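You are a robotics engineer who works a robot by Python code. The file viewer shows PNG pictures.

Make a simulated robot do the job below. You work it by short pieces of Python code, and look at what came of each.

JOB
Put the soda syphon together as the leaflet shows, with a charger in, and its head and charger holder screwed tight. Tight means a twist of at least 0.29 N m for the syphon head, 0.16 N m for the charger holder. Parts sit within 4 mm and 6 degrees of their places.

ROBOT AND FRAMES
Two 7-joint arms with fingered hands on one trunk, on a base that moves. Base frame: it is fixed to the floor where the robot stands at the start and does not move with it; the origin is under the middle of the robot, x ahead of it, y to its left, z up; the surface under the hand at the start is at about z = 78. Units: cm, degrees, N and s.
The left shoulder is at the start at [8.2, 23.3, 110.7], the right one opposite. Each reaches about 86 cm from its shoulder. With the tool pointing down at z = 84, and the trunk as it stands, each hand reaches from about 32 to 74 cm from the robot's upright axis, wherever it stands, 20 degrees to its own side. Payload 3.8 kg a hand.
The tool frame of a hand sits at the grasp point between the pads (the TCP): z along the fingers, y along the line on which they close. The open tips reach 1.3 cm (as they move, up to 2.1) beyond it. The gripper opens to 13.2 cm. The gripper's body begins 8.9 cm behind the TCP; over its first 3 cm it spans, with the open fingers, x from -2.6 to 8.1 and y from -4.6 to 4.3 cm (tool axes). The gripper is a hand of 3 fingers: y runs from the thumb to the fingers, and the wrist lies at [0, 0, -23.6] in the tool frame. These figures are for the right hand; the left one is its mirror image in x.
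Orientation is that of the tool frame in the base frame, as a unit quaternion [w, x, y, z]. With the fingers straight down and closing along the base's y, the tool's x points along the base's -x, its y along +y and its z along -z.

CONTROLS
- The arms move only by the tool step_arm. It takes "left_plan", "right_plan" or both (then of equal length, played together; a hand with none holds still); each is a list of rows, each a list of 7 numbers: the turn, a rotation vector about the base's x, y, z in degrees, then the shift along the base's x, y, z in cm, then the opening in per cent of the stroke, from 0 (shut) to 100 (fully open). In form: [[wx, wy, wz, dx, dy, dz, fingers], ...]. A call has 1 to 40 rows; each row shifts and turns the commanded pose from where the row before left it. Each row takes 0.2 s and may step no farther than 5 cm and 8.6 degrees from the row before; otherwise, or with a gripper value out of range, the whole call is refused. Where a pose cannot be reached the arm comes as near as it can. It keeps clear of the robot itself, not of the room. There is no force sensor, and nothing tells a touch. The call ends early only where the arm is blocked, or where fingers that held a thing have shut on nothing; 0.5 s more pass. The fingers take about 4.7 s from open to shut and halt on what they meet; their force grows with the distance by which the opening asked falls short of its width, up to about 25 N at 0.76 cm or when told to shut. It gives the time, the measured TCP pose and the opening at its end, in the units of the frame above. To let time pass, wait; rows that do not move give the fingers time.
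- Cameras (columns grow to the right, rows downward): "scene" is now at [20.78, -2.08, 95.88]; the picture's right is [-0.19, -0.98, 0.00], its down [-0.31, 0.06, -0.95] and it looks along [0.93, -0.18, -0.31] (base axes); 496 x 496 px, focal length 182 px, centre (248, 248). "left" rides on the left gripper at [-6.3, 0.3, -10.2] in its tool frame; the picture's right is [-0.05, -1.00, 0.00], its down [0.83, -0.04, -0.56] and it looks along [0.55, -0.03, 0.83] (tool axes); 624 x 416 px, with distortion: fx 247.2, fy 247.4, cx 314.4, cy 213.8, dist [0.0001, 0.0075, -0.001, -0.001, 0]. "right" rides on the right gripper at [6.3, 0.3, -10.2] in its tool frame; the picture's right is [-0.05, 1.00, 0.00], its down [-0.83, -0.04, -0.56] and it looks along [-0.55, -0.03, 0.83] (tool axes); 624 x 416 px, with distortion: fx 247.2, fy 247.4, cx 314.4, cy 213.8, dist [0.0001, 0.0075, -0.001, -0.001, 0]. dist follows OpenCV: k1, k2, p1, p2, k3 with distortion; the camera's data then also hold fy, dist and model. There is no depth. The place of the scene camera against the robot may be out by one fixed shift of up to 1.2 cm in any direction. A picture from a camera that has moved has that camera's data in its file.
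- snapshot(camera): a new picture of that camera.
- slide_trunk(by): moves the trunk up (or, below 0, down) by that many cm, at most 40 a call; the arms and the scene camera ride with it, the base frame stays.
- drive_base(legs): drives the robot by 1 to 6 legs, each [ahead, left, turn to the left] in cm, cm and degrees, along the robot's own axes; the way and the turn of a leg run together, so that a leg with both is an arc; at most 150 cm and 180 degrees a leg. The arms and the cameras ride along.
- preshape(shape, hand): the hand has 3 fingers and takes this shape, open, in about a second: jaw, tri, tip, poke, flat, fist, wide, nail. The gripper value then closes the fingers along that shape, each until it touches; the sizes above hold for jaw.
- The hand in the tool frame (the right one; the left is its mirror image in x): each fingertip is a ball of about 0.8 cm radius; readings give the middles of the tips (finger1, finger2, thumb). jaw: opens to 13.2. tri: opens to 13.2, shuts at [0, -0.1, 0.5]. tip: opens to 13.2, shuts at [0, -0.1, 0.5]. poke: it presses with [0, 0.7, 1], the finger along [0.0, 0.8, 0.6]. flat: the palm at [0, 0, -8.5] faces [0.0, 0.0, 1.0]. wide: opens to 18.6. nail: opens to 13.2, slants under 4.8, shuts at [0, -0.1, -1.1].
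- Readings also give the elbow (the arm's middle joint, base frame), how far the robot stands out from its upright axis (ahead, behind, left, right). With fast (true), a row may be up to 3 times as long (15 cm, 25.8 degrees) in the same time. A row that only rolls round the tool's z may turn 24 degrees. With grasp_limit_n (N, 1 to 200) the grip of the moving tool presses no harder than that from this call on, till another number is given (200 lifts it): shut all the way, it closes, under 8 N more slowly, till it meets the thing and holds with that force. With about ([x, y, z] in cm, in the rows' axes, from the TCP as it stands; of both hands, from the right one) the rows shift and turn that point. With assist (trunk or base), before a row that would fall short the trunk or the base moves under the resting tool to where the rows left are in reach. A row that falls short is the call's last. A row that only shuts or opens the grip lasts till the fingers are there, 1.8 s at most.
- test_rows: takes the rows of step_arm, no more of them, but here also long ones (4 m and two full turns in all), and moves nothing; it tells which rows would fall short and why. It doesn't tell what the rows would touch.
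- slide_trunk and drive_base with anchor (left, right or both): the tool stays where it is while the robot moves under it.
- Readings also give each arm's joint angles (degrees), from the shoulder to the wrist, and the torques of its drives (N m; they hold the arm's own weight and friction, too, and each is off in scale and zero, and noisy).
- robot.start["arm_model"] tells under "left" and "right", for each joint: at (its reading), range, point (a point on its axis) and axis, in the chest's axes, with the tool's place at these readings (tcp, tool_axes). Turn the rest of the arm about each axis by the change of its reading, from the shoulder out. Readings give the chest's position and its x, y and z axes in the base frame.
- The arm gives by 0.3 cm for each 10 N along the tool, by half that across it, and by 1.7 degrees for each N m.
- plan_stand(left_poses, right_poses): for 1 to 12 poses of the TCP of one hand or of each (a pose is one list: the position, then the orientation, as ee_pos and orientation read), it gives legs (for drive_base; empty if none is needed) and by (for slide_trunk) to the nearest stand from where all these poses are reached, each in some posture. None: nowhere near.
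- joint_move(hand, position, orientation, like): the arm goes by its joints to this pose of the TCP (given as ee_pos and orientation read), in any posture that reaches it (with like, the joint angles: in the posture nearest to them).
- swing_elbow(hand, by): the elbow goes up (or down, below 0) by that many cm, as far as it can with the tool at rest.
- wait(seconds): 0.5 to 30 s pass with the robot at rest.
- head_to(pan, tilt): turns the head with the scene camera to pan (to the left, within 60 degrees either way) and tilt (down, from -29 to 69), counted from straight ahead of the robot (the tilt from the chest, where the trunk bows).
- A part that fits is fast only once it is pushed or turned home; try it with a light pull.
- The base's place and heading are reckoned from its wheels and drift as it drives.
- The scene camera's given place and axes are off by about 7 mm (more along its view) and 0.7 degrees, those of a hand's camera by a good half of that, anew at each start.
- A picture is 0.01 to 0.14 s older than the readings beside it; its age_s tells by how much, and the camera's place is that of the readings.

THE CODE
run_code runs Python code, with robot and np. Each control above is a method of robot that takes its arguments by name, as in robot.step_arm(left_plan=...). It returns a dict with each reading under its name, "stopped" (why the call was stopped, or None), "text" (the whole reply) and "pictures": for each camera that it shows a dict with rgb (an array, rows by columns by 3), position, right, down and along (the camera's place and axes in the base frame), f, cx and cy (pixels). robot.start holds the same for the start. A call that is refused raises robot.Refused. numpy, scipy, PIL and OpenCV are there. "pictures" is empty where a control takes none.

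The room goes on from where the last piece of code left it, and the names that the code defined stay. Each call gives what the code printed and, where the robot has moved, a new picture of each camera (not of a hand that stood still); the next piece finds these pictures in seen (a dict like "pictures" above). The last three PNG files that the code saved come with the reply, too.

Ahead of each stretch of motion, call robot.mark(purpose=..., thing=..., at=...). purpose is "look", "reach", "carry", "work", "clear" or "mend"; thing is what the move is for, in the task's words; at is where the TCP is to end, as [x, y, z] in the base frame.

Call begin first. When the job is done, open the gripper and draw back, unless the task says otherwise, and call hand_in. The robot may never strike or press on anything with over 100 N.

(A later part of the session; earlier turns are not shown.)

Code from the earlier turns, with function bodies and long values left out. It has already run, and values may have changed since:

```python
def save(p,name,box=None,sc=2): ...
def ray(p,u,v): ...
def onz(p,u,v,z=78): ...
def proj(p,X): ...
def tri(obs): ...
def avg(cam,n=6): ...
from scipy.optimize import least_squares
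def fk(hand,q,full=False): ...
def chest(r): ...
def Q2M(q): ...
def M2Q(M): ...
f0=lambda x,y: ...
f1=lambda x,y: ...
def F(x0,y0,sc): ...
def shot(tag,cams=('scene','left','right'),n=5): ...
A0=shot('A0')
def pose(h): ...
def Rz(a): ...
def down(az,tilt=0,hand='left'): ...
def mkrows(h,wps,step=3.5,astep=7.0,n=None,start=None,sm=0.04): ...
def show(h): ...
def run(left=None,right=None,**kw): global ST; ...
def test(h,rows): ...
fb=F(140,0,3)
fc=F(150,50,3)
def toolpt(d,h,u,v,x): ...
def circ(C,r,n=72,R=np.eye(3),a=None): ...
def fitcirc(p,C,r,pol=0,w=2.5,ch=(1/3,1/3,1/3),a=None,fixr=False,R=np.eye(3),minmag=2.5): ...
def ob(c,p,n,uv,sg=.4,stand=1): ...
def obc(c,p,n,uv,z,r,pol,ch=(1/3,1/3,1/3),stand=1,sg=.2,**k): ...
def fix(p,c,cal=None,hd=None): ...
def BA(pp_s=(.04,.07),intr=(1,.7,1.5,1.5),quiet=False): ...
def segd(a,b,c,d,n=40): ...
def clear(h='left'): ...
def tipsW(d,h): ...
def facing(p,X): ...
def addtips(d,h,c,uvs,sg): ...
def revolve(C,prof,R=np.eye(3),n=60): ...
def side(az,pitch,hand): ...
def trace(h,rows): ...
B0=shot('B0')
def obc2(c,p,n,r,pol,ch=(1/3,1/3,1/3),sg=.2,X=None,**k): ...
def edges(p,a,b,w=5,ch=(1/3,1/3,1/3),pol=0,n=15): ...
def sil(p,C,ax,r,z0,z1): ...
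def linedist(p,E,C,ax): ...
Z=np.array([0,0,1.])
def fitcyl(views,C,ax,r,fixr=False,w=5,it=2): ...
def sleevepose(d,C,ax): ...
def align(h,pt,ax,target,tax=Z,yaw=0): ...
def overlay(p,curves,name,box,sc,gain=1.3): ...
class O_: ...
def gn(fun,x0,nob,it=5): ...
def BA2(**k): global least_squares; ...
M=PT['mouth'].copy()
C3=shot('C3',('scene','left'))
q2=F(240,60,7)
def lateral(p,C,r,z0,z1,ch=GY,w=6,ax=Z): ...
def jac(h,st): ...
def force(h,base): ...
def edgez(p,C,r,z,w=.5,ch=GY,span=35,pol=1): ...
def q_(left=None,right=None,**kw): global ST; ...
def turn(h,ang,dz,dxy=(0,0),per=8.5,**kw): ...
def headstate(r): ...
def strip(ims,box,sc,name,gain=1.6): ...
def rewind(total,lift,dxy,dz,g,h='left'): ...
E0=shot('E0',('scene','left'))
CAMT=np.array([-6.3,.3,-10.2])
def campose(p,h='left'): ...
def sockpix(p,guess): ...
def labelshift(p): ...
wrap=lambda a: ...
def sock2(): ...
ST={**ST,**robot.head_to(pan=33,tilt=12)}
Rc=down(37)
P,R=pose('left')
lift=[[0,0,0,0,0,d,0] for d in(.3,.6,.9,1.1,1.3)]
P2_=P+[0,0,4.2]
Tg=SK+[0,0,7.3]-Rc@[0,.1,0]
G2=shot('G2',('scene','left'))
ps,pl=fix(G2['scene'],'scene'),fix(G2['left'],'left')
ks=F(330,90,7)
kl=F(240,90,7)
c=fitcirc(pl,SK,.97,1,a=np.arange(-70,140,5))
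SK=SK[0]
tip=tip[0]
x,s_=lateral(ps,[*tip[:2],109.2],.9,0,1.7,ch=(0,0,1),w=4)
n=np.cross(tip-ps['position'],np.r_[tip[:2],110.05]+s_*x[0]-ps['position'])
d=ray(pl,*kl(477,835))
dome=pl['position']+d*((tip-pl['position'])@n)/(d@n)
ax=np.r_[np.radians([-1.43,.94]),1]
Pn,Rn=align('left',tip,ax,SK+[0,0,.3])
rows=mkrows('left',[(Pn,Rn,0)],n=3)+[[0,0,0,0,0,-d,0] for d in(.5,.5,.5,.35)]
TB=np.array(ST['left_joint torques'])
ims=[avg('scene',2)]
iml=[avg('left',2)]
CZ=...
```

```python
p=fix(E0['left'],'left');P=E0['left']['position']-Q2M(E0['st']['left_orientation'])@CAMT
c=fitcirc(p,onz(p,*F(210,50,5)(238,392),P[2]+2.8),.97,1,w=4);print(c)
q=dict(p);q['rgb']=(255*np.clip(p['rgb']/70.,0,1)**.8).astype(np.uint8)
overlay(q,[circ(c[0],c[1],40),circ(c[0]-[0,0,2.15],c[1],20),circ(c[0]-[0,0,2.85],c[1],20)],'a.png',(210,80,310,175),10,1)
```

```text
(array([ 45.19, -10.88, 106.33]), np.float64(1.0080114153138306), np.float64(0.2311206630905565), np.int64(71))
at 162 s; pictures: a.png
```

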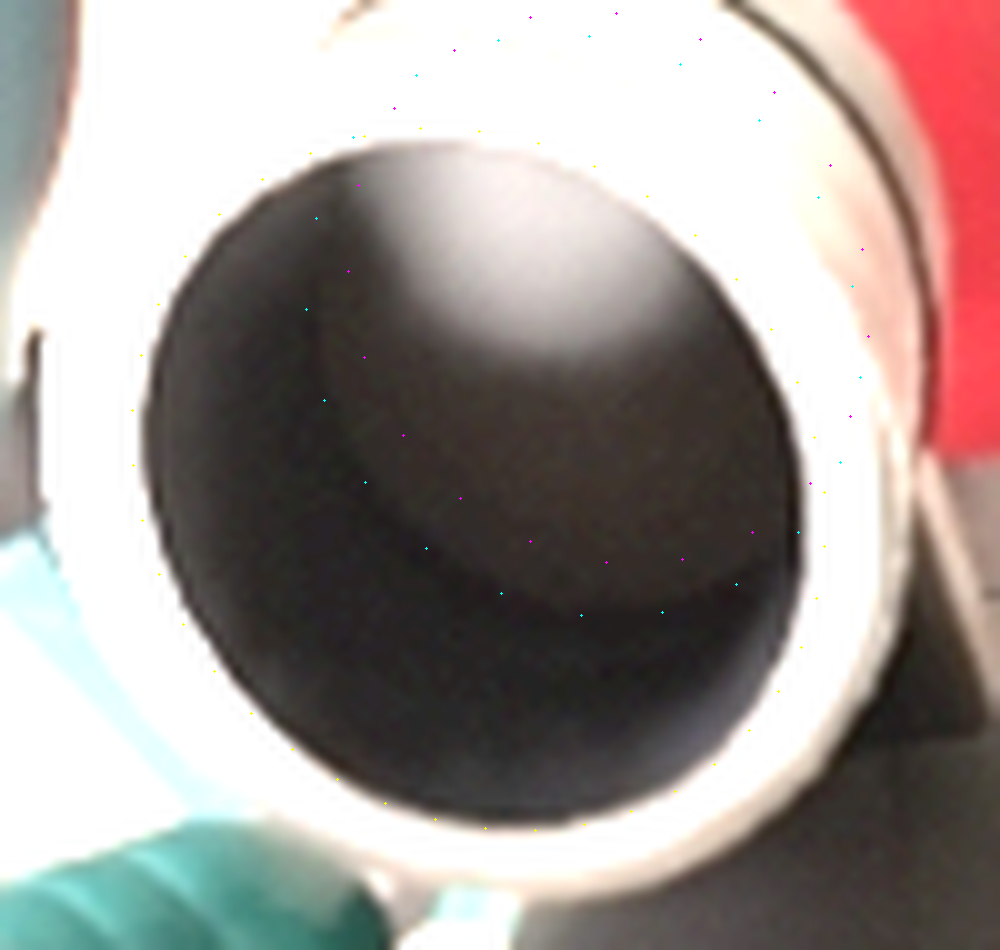

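```python
robot.mark(purpose="clear",thing="charger",at=[48.8,-9.1,114])
r=q_(left=[[0,0,0,0,0,0,28]],right=[[0,0,0,0,0,0,100]]);show('left');show('right')
ST={**ST,**robot.head_to(pan=8,tilt=14)}
HOLD=tri([(fix(A0['right'],'right'),*fc(448,430)),(fix(A0['left'],'left'),*fb(1108,271)),(fix(C3['left'],'left'),*q2(868,765)),(fix(B0['left'],'left'),*F(240,70,7)(905,785))]);print(HOLD);HOLD=HOLD[0]
LH=down(40,63);PL=np.array([M[0],M[1],88.])
P,R=pose('left');Pr,Rr_=pose('right')
ll=mkrows('left',[(P+[0,0,6],None,36),([60,-3,108],down(40,28),75),(PL-LH[:,2]*10+[0,0,1],down(40,56),100),(PL-LH[:,2]*6,LH,100),(PL,LH,100)],step=2.2,n=34,sm=.03)
RK=down(215,0,'right')
rr=mkrows('right',[(Pr-Rr_[:,2]*9.5,None,100),([39.5,-23,95],down(205,40,'right'),70),([HOLD[0]-.5,HOLD[1]+1,93.5],RK,46),([HOLD[0],HOLD[1],89.5],RK,44)],step=2.2,n=34,sm=.03)
test('left',ll);test('right',rr)
def handpts(g):
    a=.8+6.6*g/100;return np.array([(1.2,a,.5),(-1.2,a,.5),(0,-a,.4),(1.2,5.6,-5),(-1.2,5.6,-5),(0,-5.6,-5),(0,0,-8.5)])
for h,rows in(('left',ll),('right',rr)):
    print([float(round(np.linalg.norm((P+handpts(w[6])@R.T-M)[:,:2],axis=1).min()-4.92-.8,1)) for (P,R),w in zip(trace(h,rows),rows)])
    print([float(round(P[2],0)) for P,R in trace(h,rows)])
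print(robot.test_rows(left_plan=ll,right_plan=rr)['text'])
H0=shot('H0',('scene','left'));overlay(H0['scene'],[],'a.png',(170,150,350,330),6,1.6);overlay(H0['left'],[],'b.png',(240,110,400,250),6,1.6)
```

```text
left [ 48.81  -9.04 108.72] camaz 36.9 z [-0.023, 0.02, -1.0] gap 3.6 
  q [127.0, 50.2, -92.6, 106.0, -58.9, 79.1, 73.7] elbow [64.86, 15.56, 136.66] 
  tq [12.14, 4.57, 5.58, -2.27, 0.08, 0.16, -0.07] tips [[-1.23, 2.6, 0.53], [1.16, 2.76, 0.5], [0.03, -2.62, 0.41]]
right [ 49.08 -12.96  87.73] camaz -160.3 z [0.893, 0.329, -0.309] gap 13.13 
  q [48.9, 53.6, -67.8, 113.6, 61.4, -6.6, -95.9] elbow [0.03, -28.14, 102.36] 
  tq [7.82, 7.4, 5.27, 0.82, 0.07, 0.94, 0.0] tips [[1.26, 7.41, 0.52], [-1.23, 7.44, 0.5], [0.02, -7.52, 0.41]]
(array([ 43.63, -31.54,  84.16]), [array([-0.2,  0.4]), array([-0.6,  0.4]), array([-0.3,  0.5]), array([ 0.4, -0.5])])
34 rows; every row is in reach
left fingertips at the last pose, as now bent (base frame): [[47.4, -11.1, 86.6], [46.5, -11.7, 88.7], [50.5, -15.4, 87.7]]
34 rows; every row is in reach
right fingertips at the last pose, as now bent (base frame): [[38.4, -26.3, 88.9], [40.4, -24.9, 88.9], [47.9, -37.8, 89.0]]
[-3.4, -3.4, -3.4, -3.4, -3.3, -2.7, -1.7, -0.5, 0.7, 1.8, 3.0, 4.2, 5.4, 6.6, 7.7, 8.5, 8.8, 8.6, 8.1, 7.6, 7.1, 6.7, 6.2, 5.8, 5.4, 4.8, 4.1, 3.3, 2.6, 2.0, 1.7, 1.7, 1.3, 1.1]
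[109.0, 110.0, 111.0, 112.0, 114.0, 114.0, 114.0, 113.0, 113.0, 112.0, 111.0, 111.0, 110.0, 110.0, 109.0, 108.0, 107.0, 106.0, 104.0, 103.0, 101.0, 100.0, 98.0, 97.0, 95.0, 94.0, 92.0, 91.0, 90.0, 90.0, 89.0, 89.0, 88.0, 88.0]
[1.6, 1.6, 1.7, 2.0, 2.4, 3.0, 3.7, 4.5, 5.0, 5.0, 4.9, 4.8, 4.7, 4.7, 4.8, 4.9, 5.1, 5.4, 5.6, 5.8, 6.0, 6.2, 6.5, 6.8, 7.3, 7.8, 8.3, 8.7, 8.8, 9.1, 9.3, 9.4, 9.5, 9.5]
[88.0, 88.0, 88.0, 89.0, 89.0, 89.0, 90.0, 90.0, 91.0, 91.0, 92.0, 92.0, 92.0, 93.0, 93.0, 94.0, 94.0, 94.0, 95.0, 95.0, 95.0, 95.0, 94.0, 94.0, 94.0, 94.0, 94.0, 94.0, 93.0, 92.0, 91.0, 90.0, 90.0, 90.0]
every row is in reach
left fingertips at the last pose, as now bent (base frame): [[47.4, -11.1, 86.6], [46.5, -11.7, 88.7], [50.5, -15.4, 87.7]]
right fingertips at the last pose, as now bent (base frame): [[38.4, -26.3, 88.9], [40.4, -24.9, 88.9], [47.9, -37.8, 89.0]]
at 165 s; pictures: scene, right, left, a.png, b.png
```

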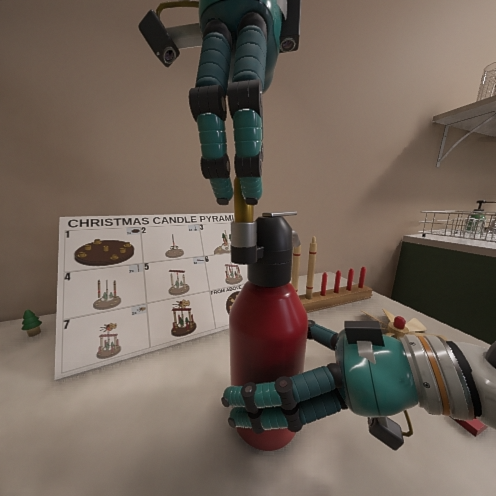

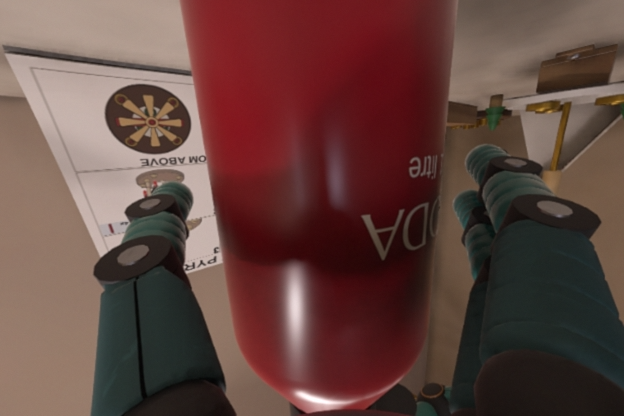

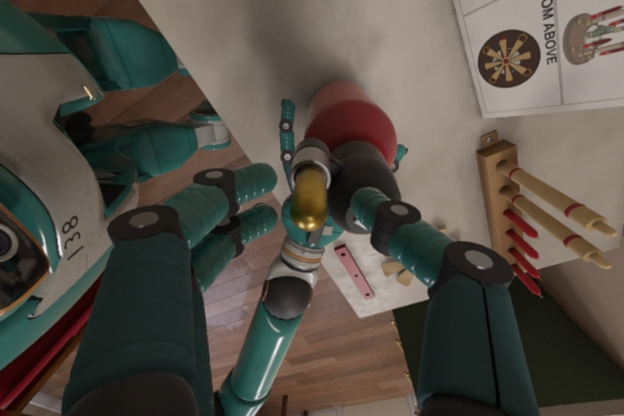

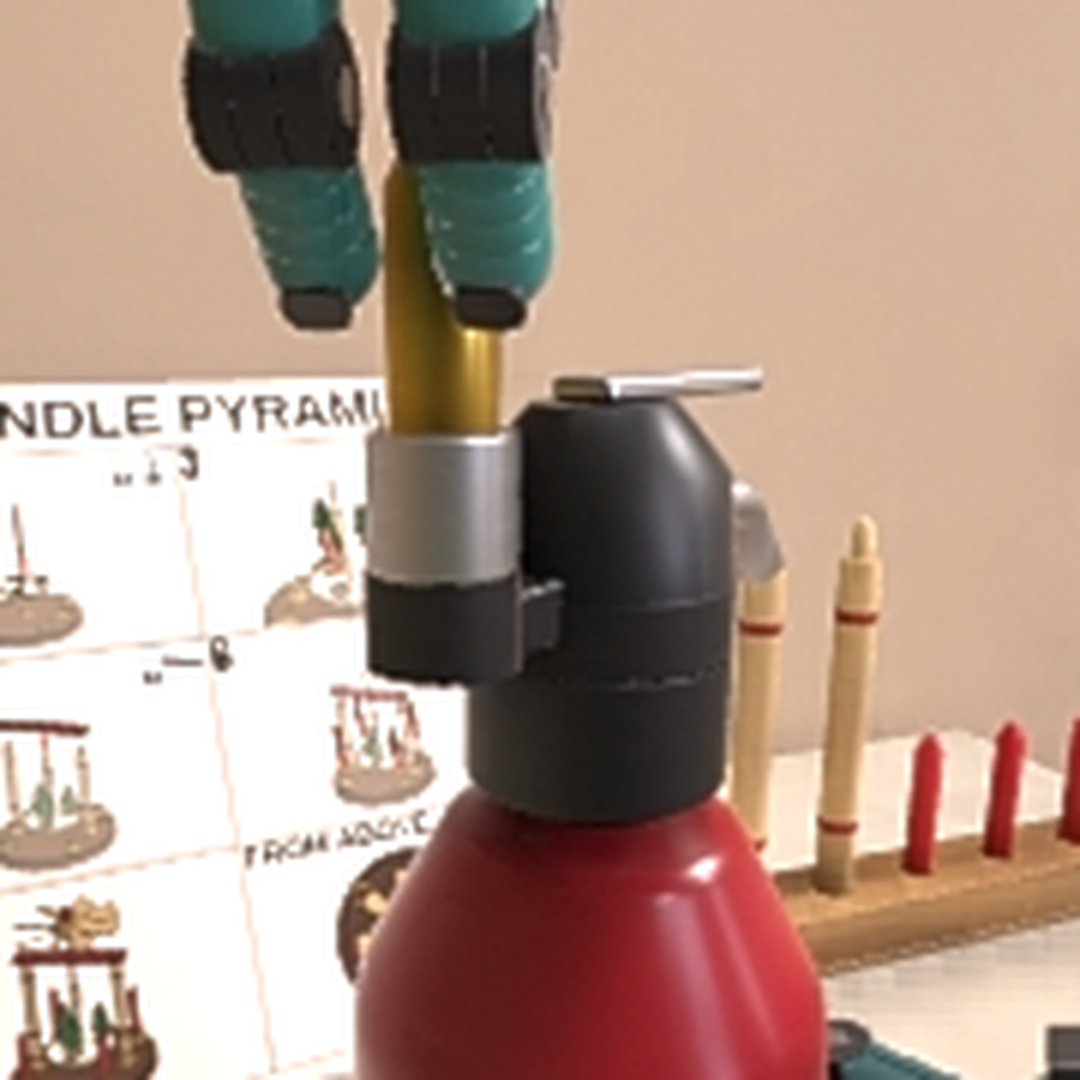

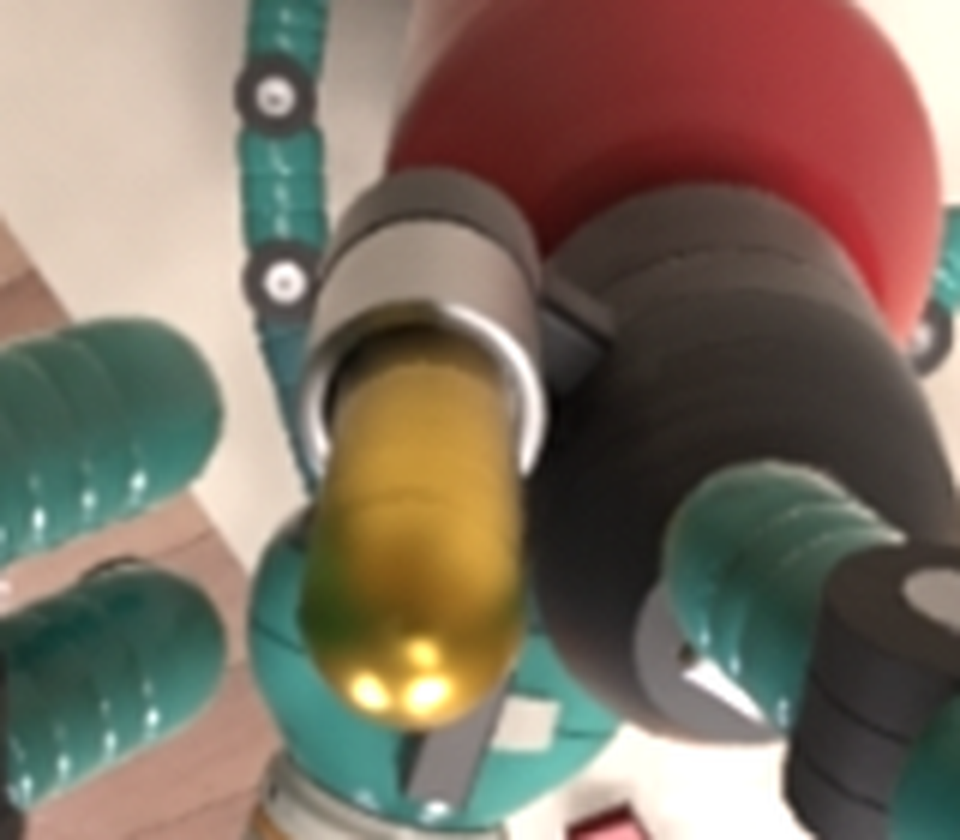

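```python
robot.mark(purpose="reach",thing="charger holder",at=[HOLD[0],HOLD[1],83.0])
P,R=pose('left');Pr,Rr_=pose('right')
ll=mkrows('left',[(P+[0,0,6],None,36),([60,-3,108],down(40,28),75),(PL-LH[:,2]*9+[0,0,.5],down(40,57),100)],n=26,sm=.035)
rr=mkrows('right',[(Pr-Rr_[:,2]*9.5,None,100),([39.5,-23,95],down(205,40,'right'),70),([HOLD[0]-.5,HOLD[1]+1,93.5],RK,46),([HOLD[0],HOLD[1],89.],RK,44)],step=2.2,n=26,sm=.03)
r=run(left=ll,right=rr);clear();clear('right')
H1=shot('H1');pr=fix(H1['right'],'right');ps=fix(H1['scene'],'scene')
hq=[(1.6,0),(1.6,5.3),(1.,6.3)];HB=np.array([*HOLD[:2],78.])
overlay(pr,[revolve(HB,hq,n=40)],'a.png',(260,90,380,210),9,1.2)
overlay(ps,[revolve(HB,hq,n=24)],'b.png',(330,300,430,400),10,1.4)
p=fix(A0['left'],'left');overlay(p,[revolve(HB,hq,n=24)],'c.png',(465,65,535,115),14,1.4)
```

```text
left [55.1  -7.88 92.43] camaz 40.3 z [-0.642, -0.54, -0.544] gap 13.19 
  q [72.9, 74.6, -82.2, 109.9, -34.0, 33.5, 8.5] elbow [73.71, 32.03, 117.34] 
  tq [10.59, 7.18, 6.25, 0.64, 0.41, 0.06, -0.1] tips [[-1.24, 7.45, 0.48], [1.16, 7.36, 0.55], [0.11, -7.63, 0.44]]
right [ 43.59 -31.69  88.89] camaz -144.9 z [0.002, 0.001, -1.0] gap 5.76 
  q [123.3, 34.7, -138.2, 82.5, -40.7, 45.3, 41.9] elbow [21.69, -24.59, 131.78] 
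  tq [11.62, 5.74, 2.07, -5.16, 0.03, -0.22, -0.09] tips [[1.21, 3.61, 0.52], [-1.15, 3.61, 0.53], [-0.07, -3.81, 0.37]]
stopped: None ['time_s: 170.4', "left joints allow a turn about the tool's z of: [210.0, -230.0]", "right joints allow a turn about the tool's z of: [130.0, -230.0]", 'robot x, y, heading: [20.83, 17.67, -50.6]', 'chest position: [20.55, 18.37, 117.59]']
{'leaflet': (np.float64(15.1), np.float64(15.1)), 'rod': (np.float64(18.5), np.float64(16.3)), 'candleleaf': (np.float64(33.4), np.float64(18.5)), 'bottle': (np.float64(46.1), np.float64(27.9))}
{'leaflet': (np.float64(80.9), np.float64(78.2)), 'rod': (np.float64(56.8), np.float64(52.8)), 'candleleaf': (np.float64(62.6), np.float64(34.7)), 'bottle': (np.float64(40.7), np.float64(21.4))}
at 170 s; pictures: scene, right, left, a.png, b.png, c.png
```

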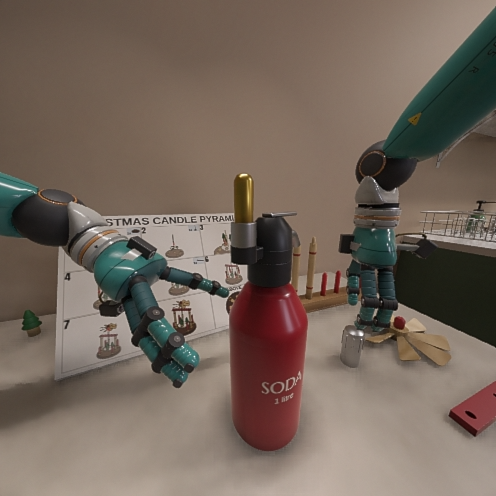

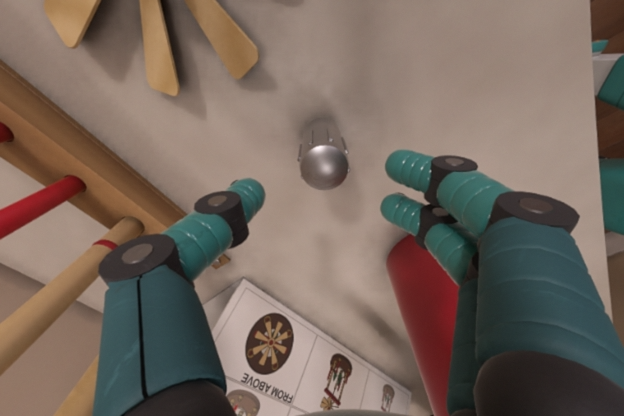

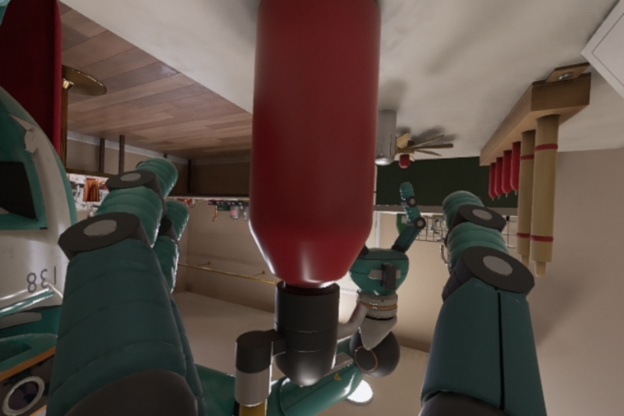

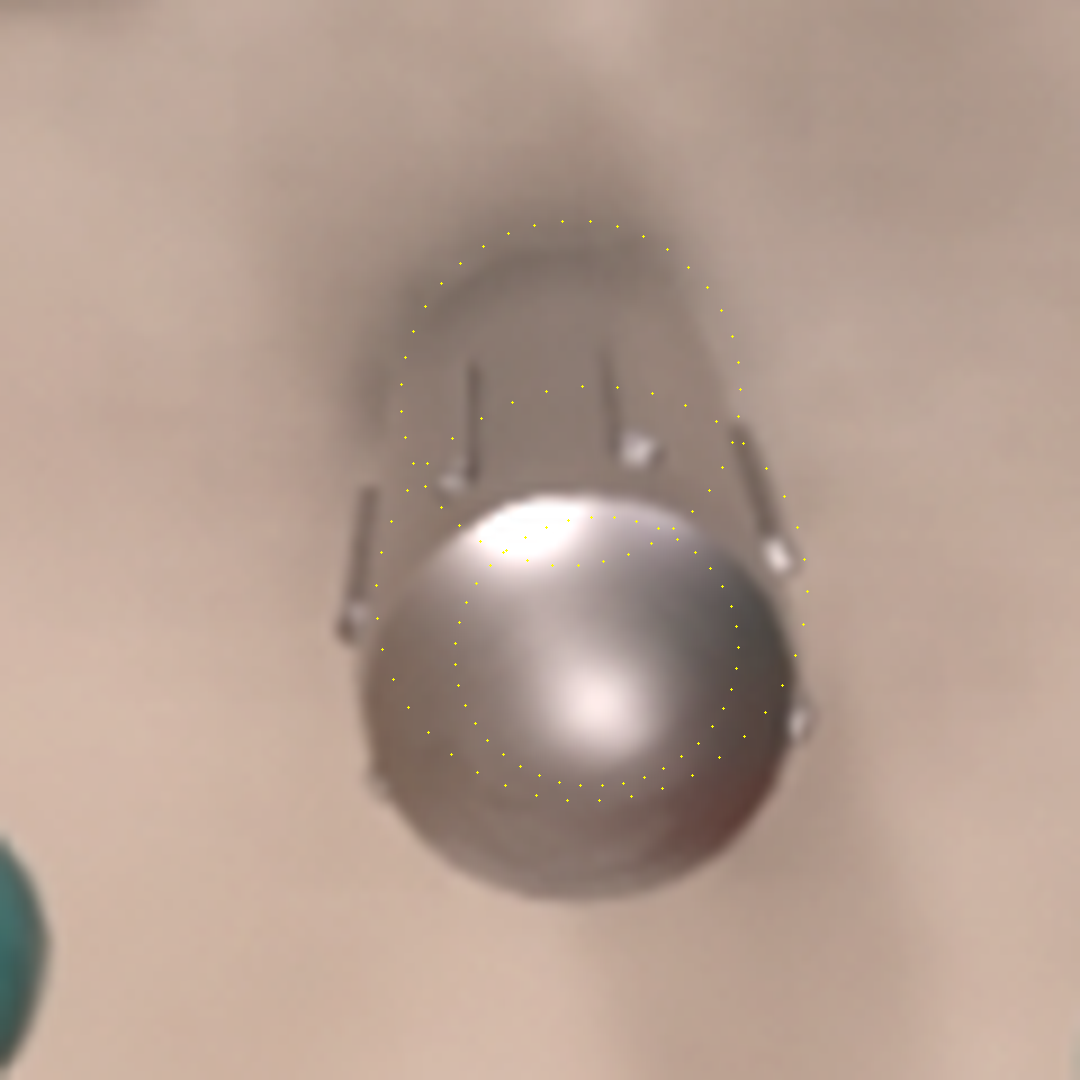

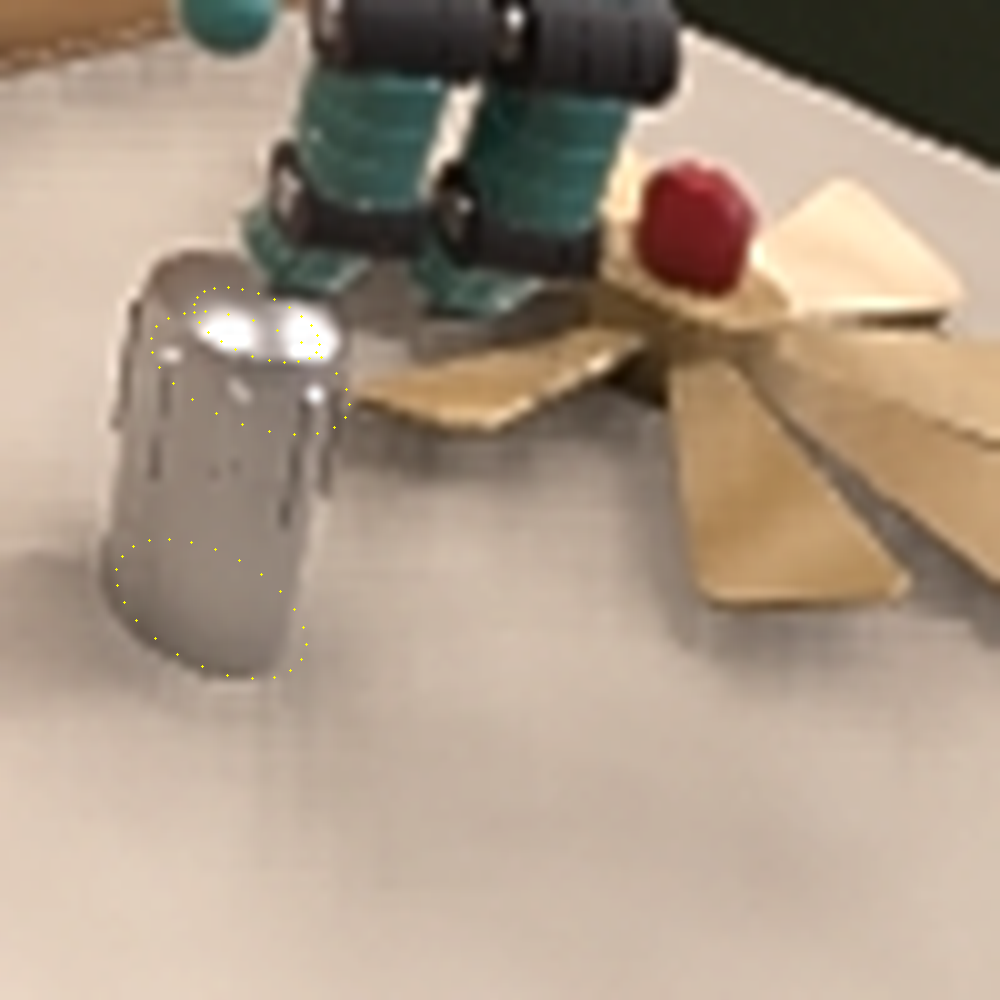

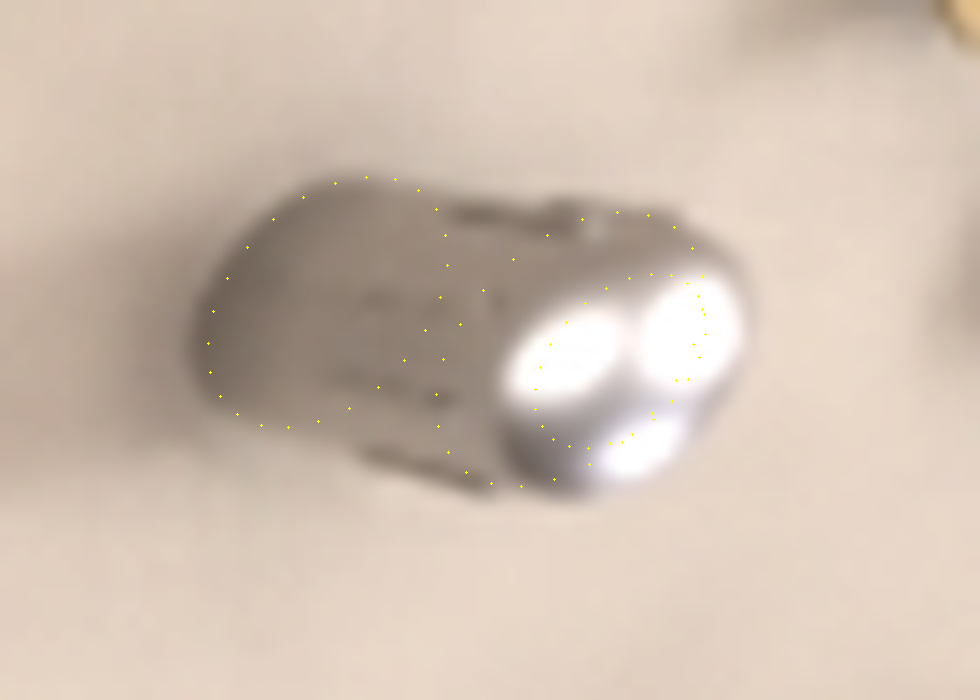

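```python
pl=fix(H1['left'],'left')
cb=fitcyl([(ps,-14,-8,(1,-1,0)),(pl,-19,-9,(1,-1,0))],M,Z,4.9,w=6)
print(fitcirc(pr,[43.88,-31.47,84.3],1.55,1,w=4,a=np.arange(-50,120,4)))
HB=np.array([43.88,-31.47,78.]);G=HB+[0,0,5.35]-RK@[0,.25,0]
PL=np.array([*(cb[0]-cb[1]*12.4)[:2],88.])-LH@[0,.0,0];print(PL)
ll=mkrows('left',[(PL-LH[:,2]*5,down(40,61),100),(PL,LH,100)],n=8);rr=mkrows('right',[(G,RK,38)],n=8)
r=run(left=ll,right=rr);clear()
H2=shot('H2');pr=fix(H2['right'],'right');pl=fix(H2['left'],'left')
P,R=campose(H2['right'],'right');c=fitcirc(pr,[43.88,-31.47,84.3],1.55,1,w=4,a=np.arange(-40,110,4));print(c,R.T@(c[0]-P))
E=np.vstack([edges(pl,*proj(pl,s_),w=8,ch=(1,-1,0)) for s_ in sil(pl,[*M[:2],0],Z,4.9,81,90)])
o=least_squares(lambda x:linedist(pl,E,np.array([x[0],x[1],0]),Z)-4.9,M[:2],loss='cauchy',f_scale=.03);P,R=campose(H2['left']);print(o.x,R.T@(np.r_[o.x,P[2]]-P))
```

```text
cyl [ 49.14 -13.28 100.45] tilt deg [ 0.01 -0.18] r 4.898 [-0.  0.] res 0.012 0.058
(array([ 44.03, -31.41,  84.3 ]), np.float64(1.5479406159446925), np.float64(0.07296539925664253), np.int64(43))
[ 49.14 -13.24  88.  ]
left [ 49.23 -13.32  88.1 ] camaz 40.2 z [-0.683, -0.57, -0.457] gap 13.19 
  q [67.7, 60.2, -81.2, 103.8, -33.8, 25.8, 4.5] elbow [72.76, 26.26, 111.04] 
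  tq [11.19, 7.18, 5.5, 1.86, 0.35, 0.01, -0.03] tips [[-1.24, 7.45, 0.48], [1.16, 7.36, 0.55], [0.11, -7.63, 0.44]]
right [ 44.08 -31.72  83.39] camaz -144.9 z [0.003, -0.001, -1.0] gap 5.09 
  q [112.2, 35.5, -128.7, 78.7, -54.9, 46.6, 49.2] elbow [21.29, -26.68, 126.06] 
  tq [12.18, 7.45, 3.1, -4.46, 0.06, -0.11, -0.07] tips [[1.26, 3.34, 0.51], [-1.23, 3.29, 0.49], [-0.01, -3.48, 0.39]]
stopped: None ['time_s: 172.6', "left joints allow a turn about the tool's z of: [200.0, -250.0]", "right joints allow a turn about the tool's z of: [130.0, -230.0]", 'robot x, y, heading: [20.83, 17.67, -50.6]', 'chest position: [20.58, 18.33, 117.56]']
{'leaflet': (np.float64(15.0), np.float64(15.0)), 'rod': (np.float64(13.9), np.float64(13.4)), 'candleleaf': (np.float64(27.6), np.float64(22.1)), 'bottle': (np.float64(43.7), np.float64(21.0))}
(array([ 44.03, -31.4 ,  84.3 ]), np.float64(1.5837536435163604), np.float64(0.07741513854527218), np.int64(38)) [-0.2   0.3  -0.89]
[ 49.09 -13.1 ] [-0.03  0.24 -0.06]
at 173 s; pictures: scene, right, left
```

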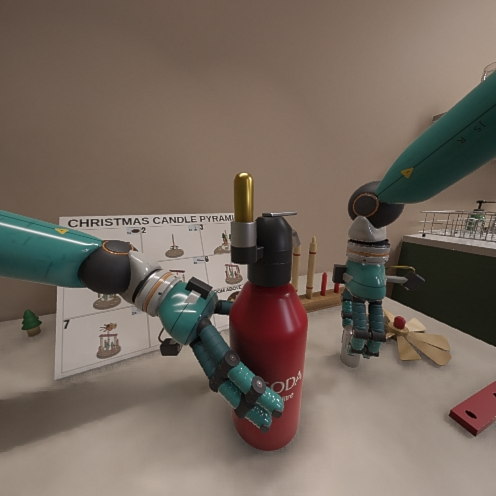

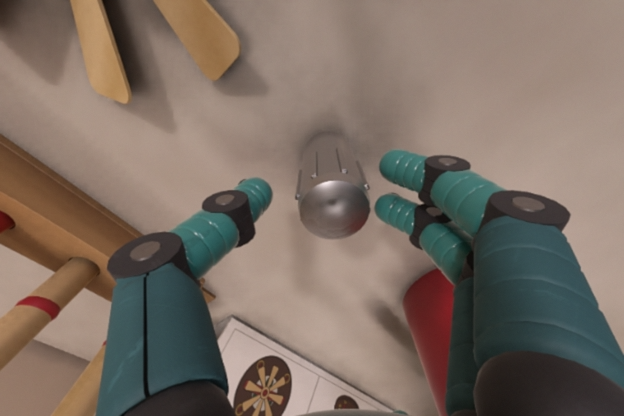

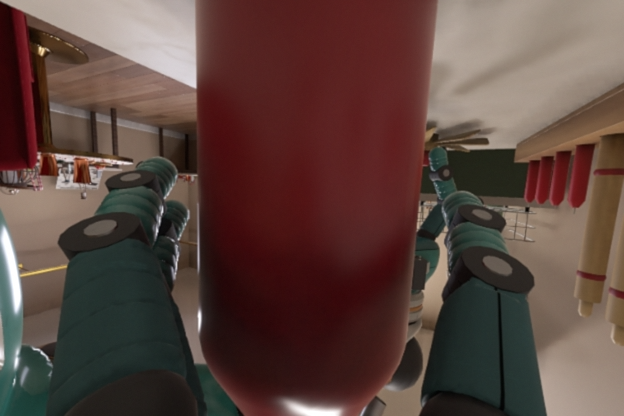

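```python
dl=LH@[0,.15,0];dr=RK@[-.08,0,0]
r=run(left=[[0,0,0,*map(float,dl),90],[0,0,0,0,0,0,0]],right=[[0,0,0,*map(float,dr),30],[0,0,0,0,0,0,0]],grasp_limit_n=14)
H3=shot('H3')
robot.mark(purpose="carry",thing="charger holder",at=list(SK+[0,0,4.5]))
P,R=pose('right');RT_=down(50,0,'right');Tg=SK+[0,0,10.6]-RT_@[0,.25,0]
wp=[(P+[0,0,3],None,0),(P+[0,0,20],down(300,0,'right'),0),([45.5,-23,117],down(5,0,'right'),0),(Tg+[0,-2,2.],down(44,0,'right'),0),(Tg,RT_,0)]
rr=mkrows('right',wp,step=3,astep=8.,sm=.025);test('right',rr);print(max(np.linalg.norm(w[:3]) for w in rr))
print(np.array([p for p,R in trace('right',rr)])[::2])
```

```text
left [ 49.09 -13.19  88.17] camaz 40.2 z [-0.683, -0.57, -0.457] gap 9.07 
  q [67.8, 60.4, -81.3, 104.3, -33.9, 25.4, 4.6] elbow [72.73, 26.79, 110.97] 
  tq [12.0, 7.51, 5.83, 0.43, 0.4, -0.41, -0.08] tips [[-1.21, 5.41, 0.5], [1.23, 5.2, 0.54], [-0.06, -5.43, 0.43]]
right [ 44.11 -31.67  83.39] camaz -144.9 z [0.003, -0.001, -1.0] gap 2.46 
  q [112.2, 35.4, -128.7, 78.7, -54.9, 46.7, 49.3] elbow [21.29, -26.68, 126.06] 
  tq [12.41, 6.45, 3.23, -4.21, 0.07, -0.11, 0.0] tips [[1.18, 2.14, 0.45], [-1.21, 2.02, 0.47], [0.02, -1.89, 0.43]]
stopped: None ['time_s: 175.3', "left joints allow a turn about the tool's z of: [200.0, -250.0]", "right joints allow a turn about the tool's z of: [130.0, -230.0]", 'robot x, y, heading: [20.83, 17.67, -50.6]', 'chest position: [20.56, 18.33, 117.56]']
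31 rows; every row is in reach
right fingertips at the last pose, as now bent (base frame): [[50.8, -9.0, 115.5], [49.2, -10.8, 115.5], [47.0, -7.4, 115.6]]
7.3979501619011305
[[ 44.11 -31.67  84.06]
 [ 44.11 -31.67  86.71]
 [ 44.11 -31.67  89.7 ]
 [ 44.11 -31.67  92.67]
 [ 44.11 -31.67  95.63]
 [ 44.11 -31.67  98.59]
 [ 44.11 -31.66 101.55]
 [ 44.24 -30.88 104.57]
 [ 44.55 -28.95 107.66]
 [ 44.86 -26.98 110.76]
 [ 45.18 -25.   113.86]
 [ 45.6  -22.67 116.6 ]
 [ 46.6  -18.39 117.4 ]
 [ 47.7  -13.71 117.78]
 [ 48.34 -10.15 117.16]
 [ 48.43  -8.66 116.06]]
at 175 s; pictures: scene, right, left
```

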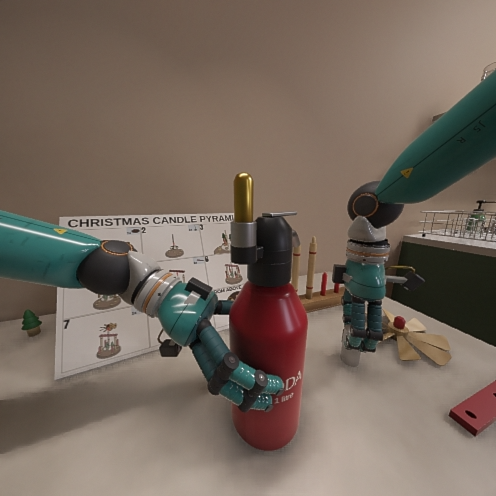

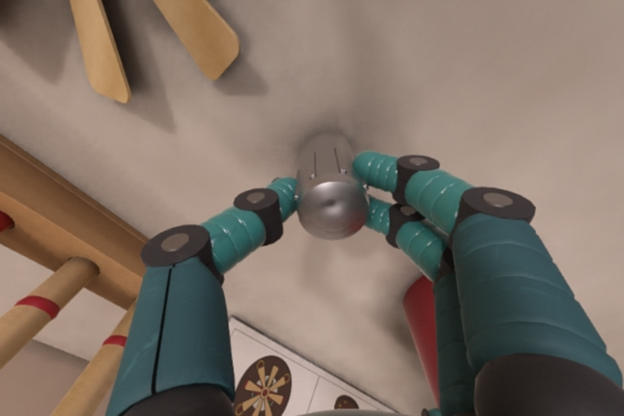

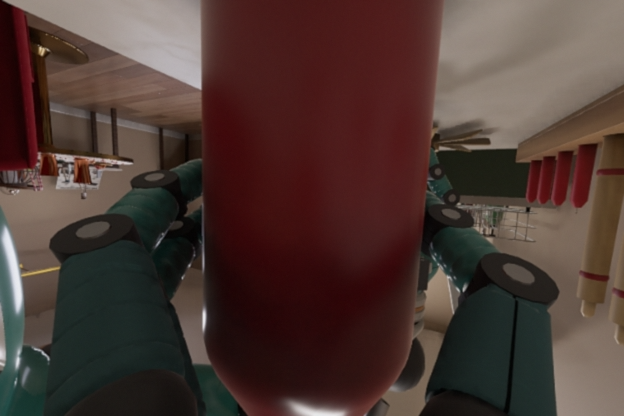

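```python
r=run(right=rr);clear('right');clear()
J0=shot('J0',('scene','right'));ps,pr=fix(J0['scene'],'scene'),fix(J0['right'],'right')
overlay(ps,[circ(SK,1.21,30),circ(SK+[0,0,5.2],1.55,30)],'a.png',(190,70,320,280),6,1.6)
overlay(pr,[circ(SK,1.21,30),circ(SK-[0,0,1.8],1.21,30),circ(SK+[0,0,5.2],1.55,30),circ(SK+[0,0,11.7],1.55,30)],'b.png',(240,80,420,260),6,1.4)
print('socket');lateral(ps,[*SK[:2],103.8],1.21,0,1.4,w=3)
print('charger');lateral(ps,[*SK[:2],106.6],.9,0,2,w=3,ch=(0,0,1))
print('holder');lateral(ps,[*SK[:2],111],1.55,0,2.4,w=5)
```

```text
right [ 48.45  -8.58 116.01] camaz 49.8 z [0.002, -0.004, -1.0] gap 2.45 
  q [132.0, 36.3, -83.4, 89.3, -55.7, 89.4, -110.5] elbow [21.22, -21.36, 138.39] 
  tq [10.02, 7.37, 5.38, -4.9, 0.12, -0.22, 0.0] tips [[1.18, 2.14, 0.45], [-1.21, 2.02, 0.47], [0.02, -1.89, 0.43]]
stopped: None ['time_s: 181.9', "right joints allow a turn about the tool's z of: [320.0, -70.0]", 'robot x, y, heading: [20.83, 17.67, -50.6]', 'chest position: [20.51, 18.29, 117.47]']
{'leaflet': (np.float64(81.0), np.float64(65.1)), 'rod': (np.float64(57.1), np.float64(45.7)), 'candleleaf': (np.float64(66.8), np.float64(49.9)), 'bottle': (np.float64(44.0), np.float64(36.4))}
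{'leaflet': (np.float64(15.0), np.float64(15.0)), 'rod': (np.float64(13.9), np.float64(13.3)), 'candleleaf': (np.float64(27.7), np.float64(22.2)), 'bottle': (np.float64(43.7), np.float64(20.9))}
socket
  lat -0.009 (z=104.5) lean 3.75 r 1.234 res 0.019 dir [-0.65 -0.76]
charger
  lat 0.033 (z=107.6) lean 1.24 r 0.883 res 0.006 dir [-0.65 -0.76]
holder
  lat -0.172 (z=112.2) lean 1.46 r 1.444 res 0.003 dir [-0.65 -0.76]
at 182 s; pictures: scene, right, a.png, b.png
```

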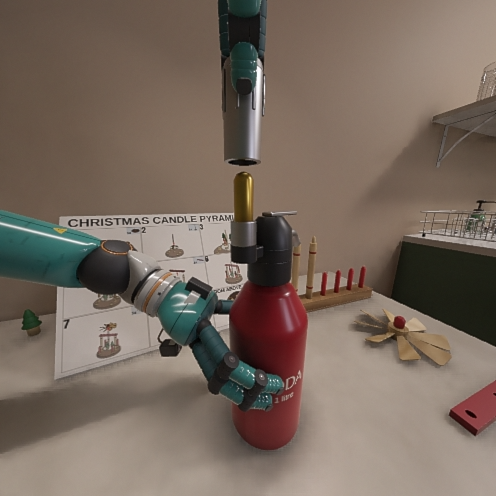

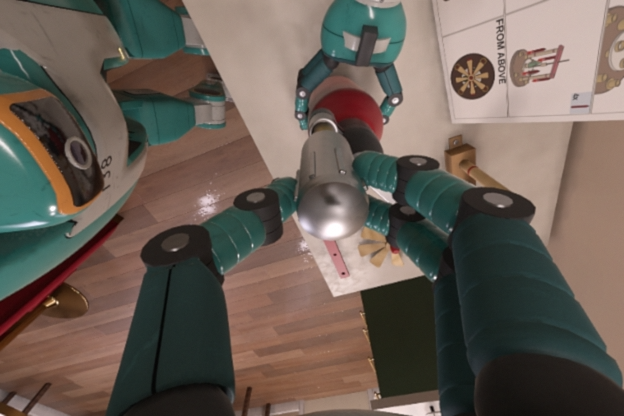

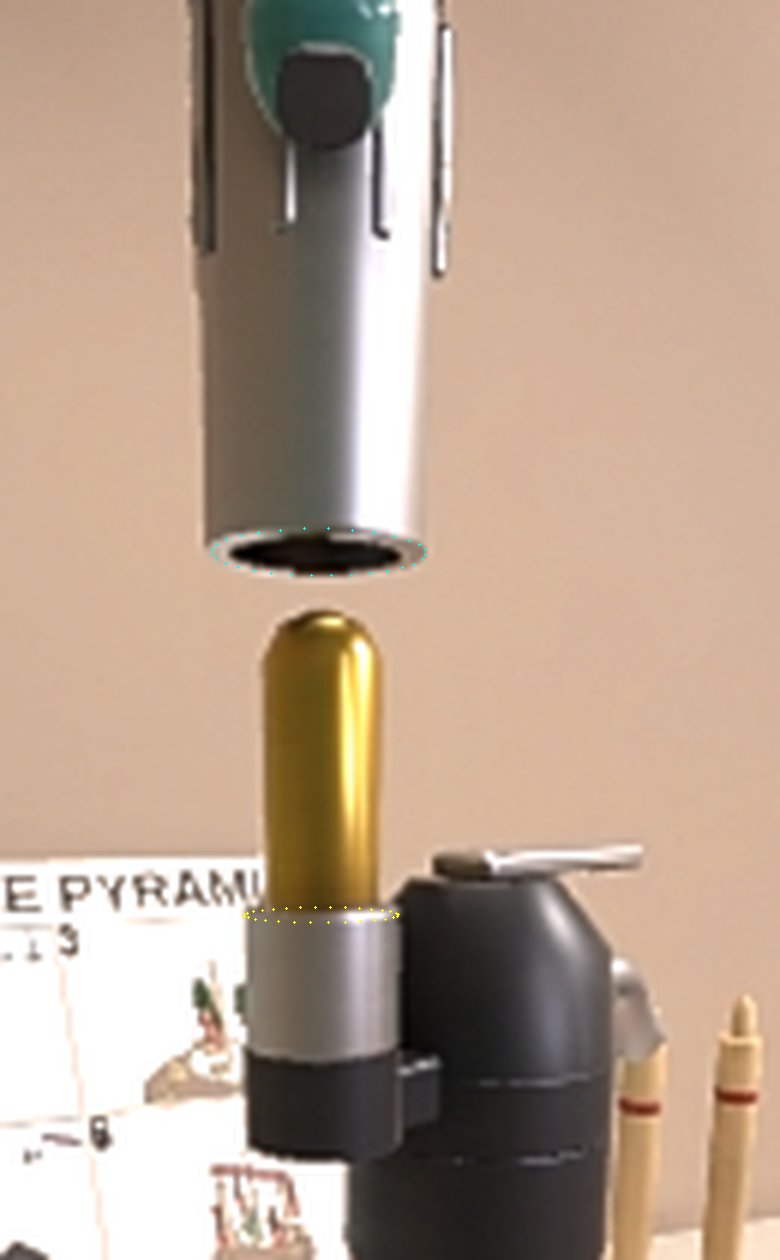

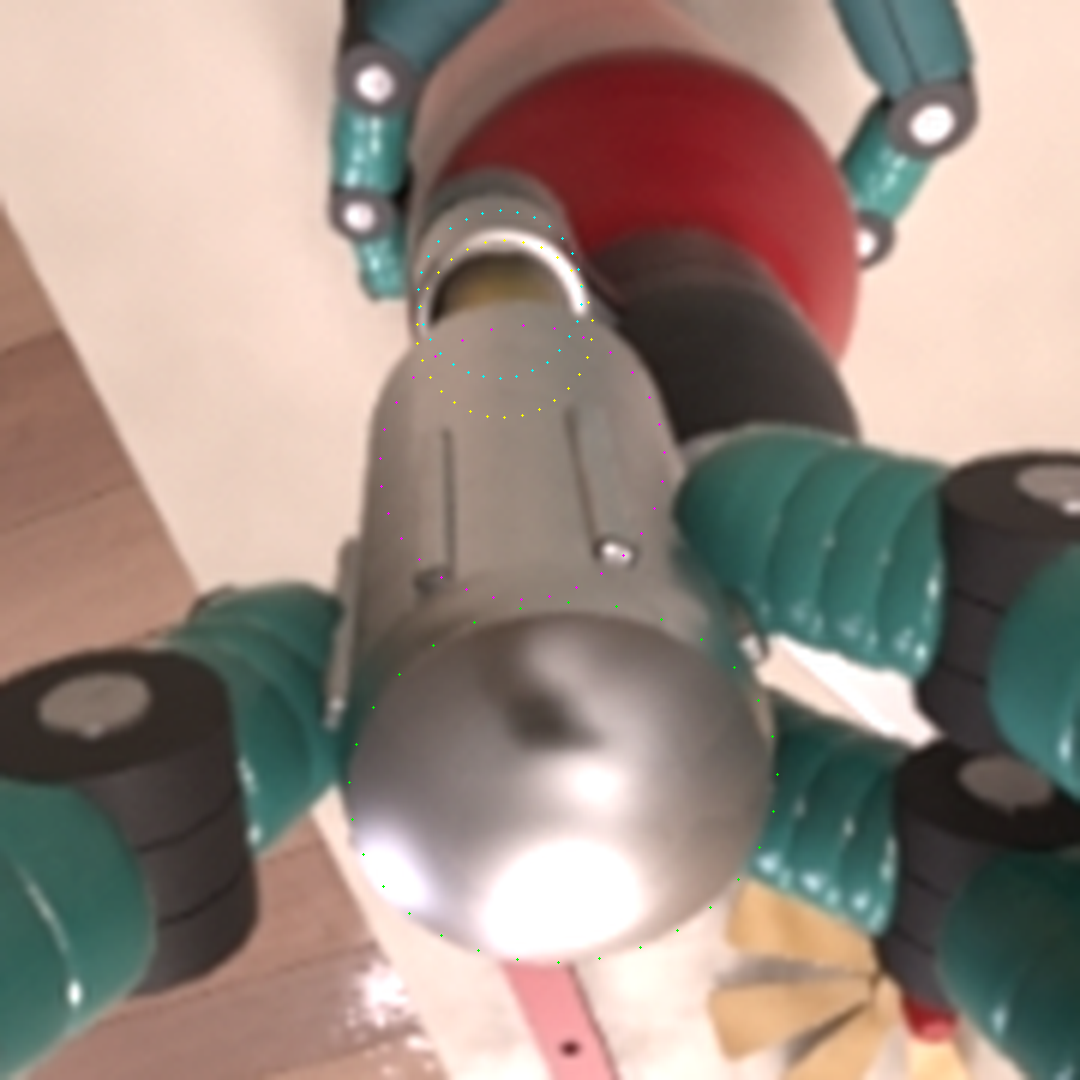

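```python
def latpts(p,C,k,pairs):
    for n,a_,b_ in pairs:
        o=[]
        for uv in(a_,b_):
            d=ray(p,*k(*uv));nn=np.cross(d,Z);nn/=np.linalg.norm(nn);o.append(-nn@(C-p['position']));t=((C-p['position'])[:2]@d[:2])/(d[:2]@d[:2])
        print(n,'mid %.3f r %.3f z %.2f'%((o[0]+o[1])/2,(o[1]-o[0])/2,p['position'][2]+t*d[2]))
latpts(ps,SK,F(190,70,6),[('hb',(205,545),(429,545)),('hm',(198,300),(437,300)),('s',(247,930),(401,930)),('s2',(246,1100),(402,1100))])
for ch in((1,0,-1),(1,-.5,-.5)):
    print('holder');lateral(ps,[*SK[:2],111.1],1.58,0,2.4,w=2,ch=ch)
overlay(ps,[np.vstack([np.linspace(*s_,25) for s_ in sil(ps,SK,Z,1.58,5.2,11.6)])],'a.png',(205,40,285,180),9,1.6)
```

```text
hb mid -0.026 r 1.615 z 110.77
hm mid 0.003 r 1.642 z 113.86
s mid 0.042 r 1.207 z 105.23
s2 mid 0.027 r 1.269 z 102.47
holder
  lat -0.107 (z=112.3) lean 2.14 r 1.496 res 0.022 dir [-0.65 -0.76]
holder
  lat -0.094 (z=112.3) lean 1.98 r 1.507 res 0.017 dir [-0.65 -0.76]
at 182 s; pictures: a.png
```

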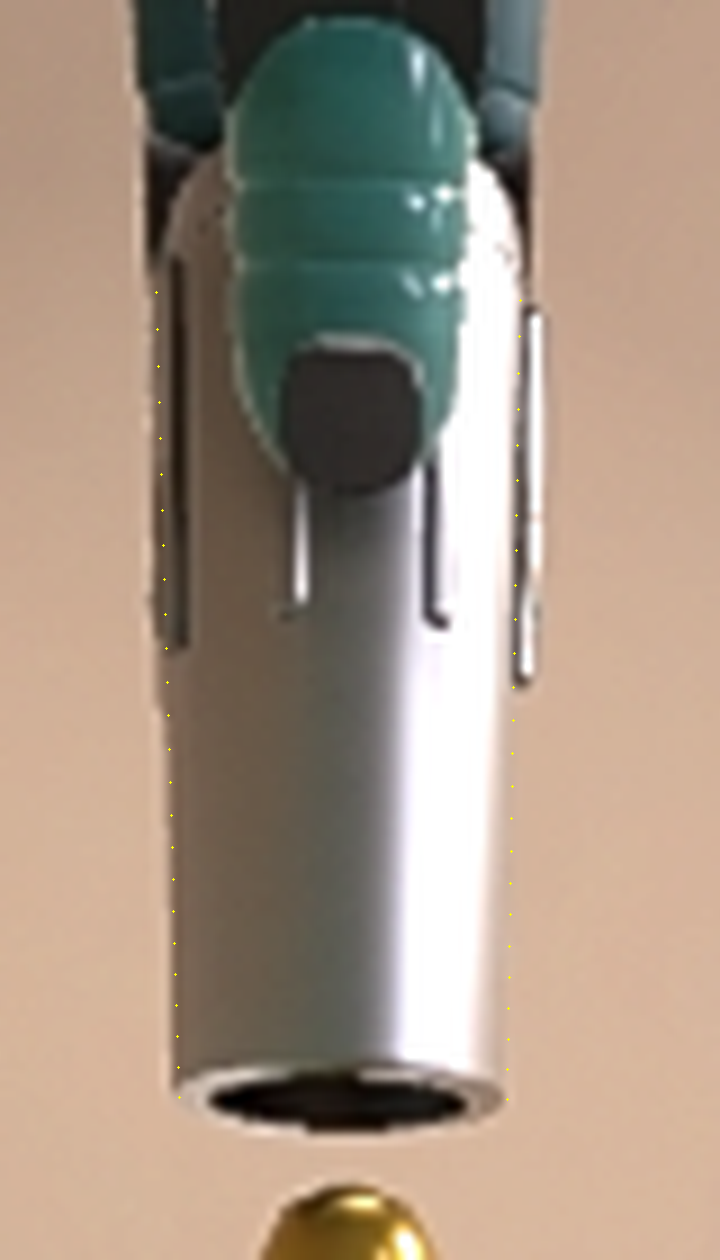

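```python
OFF=np.array([-.05,.28,0]);P,R=pose('right')
rows=[[0,0,a,dx,dy,-d,0] for a,dx,dy,d in[(4,-.03,-.04,.3),(7.5,0,0,.6),(8.2,0,0,.8),(8.2,0,0,.9),(8.2,0,0,.9),(8.2,0,0,.7),(5.7,0,0,.4),(2,0,0,.2)]]
r=run(right=rows,about=[float(x) for x in R@OFF]);CZ=116.03-4.8
J1=shot('J1',('scene','right'));ps,pr=fix(J1['scene'],'scene'),fix(J1['right'],'right')
overlay(ps,[np.vstack([np.linspace(*s_,25) for s_ in sil(ps,SK,Z,1.6,.5,6.6)]),np.vstack([np.linspace(*s_,8) for s_ in sil(ps,SK,Z,1.21,-1.8,0)])],'a.png',(205,125,285,270),9,1.6)
overlay(pr,[circ(SK-[0,0,3.1],1.27,30),circ(SK-[0,0,1.8],1.21,30),circ(SK+[0,0,.45],1.6,30),circ(SK+[0,0,6.9],1.55,30)],'b.png',(240,80,420,260),6,1.4)
```

```text
right [ 48.36  -8.81 111.28] camaz 102.0 z [0.003, 0.003, -1.0] gap 2.45 
  q [121.8, 35.4, -77.1, 94.1, -64.9, 90.1, -157.5] elbow [22.08, -23.44, 133.59] 
  tq [10.46, 6.53, 5.67, -3.87, 0.04, -0.25, 0.04] tips [[1.18, 2.14, 0.45], [-1.21, 2.02, 0.47], [0.02, -1.89, 0.43]]
stopped: None ['time_s: 183.9', "right joints allow a turn about the tool's z of: [360.0, -20.0]", 'robot x, y, heading: [20.83, 17.67, -50.6]', 'chest position: [20.49, 18.3, 117.49]']
at 184 s; pictures: scene, right, a.png, b.png
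```

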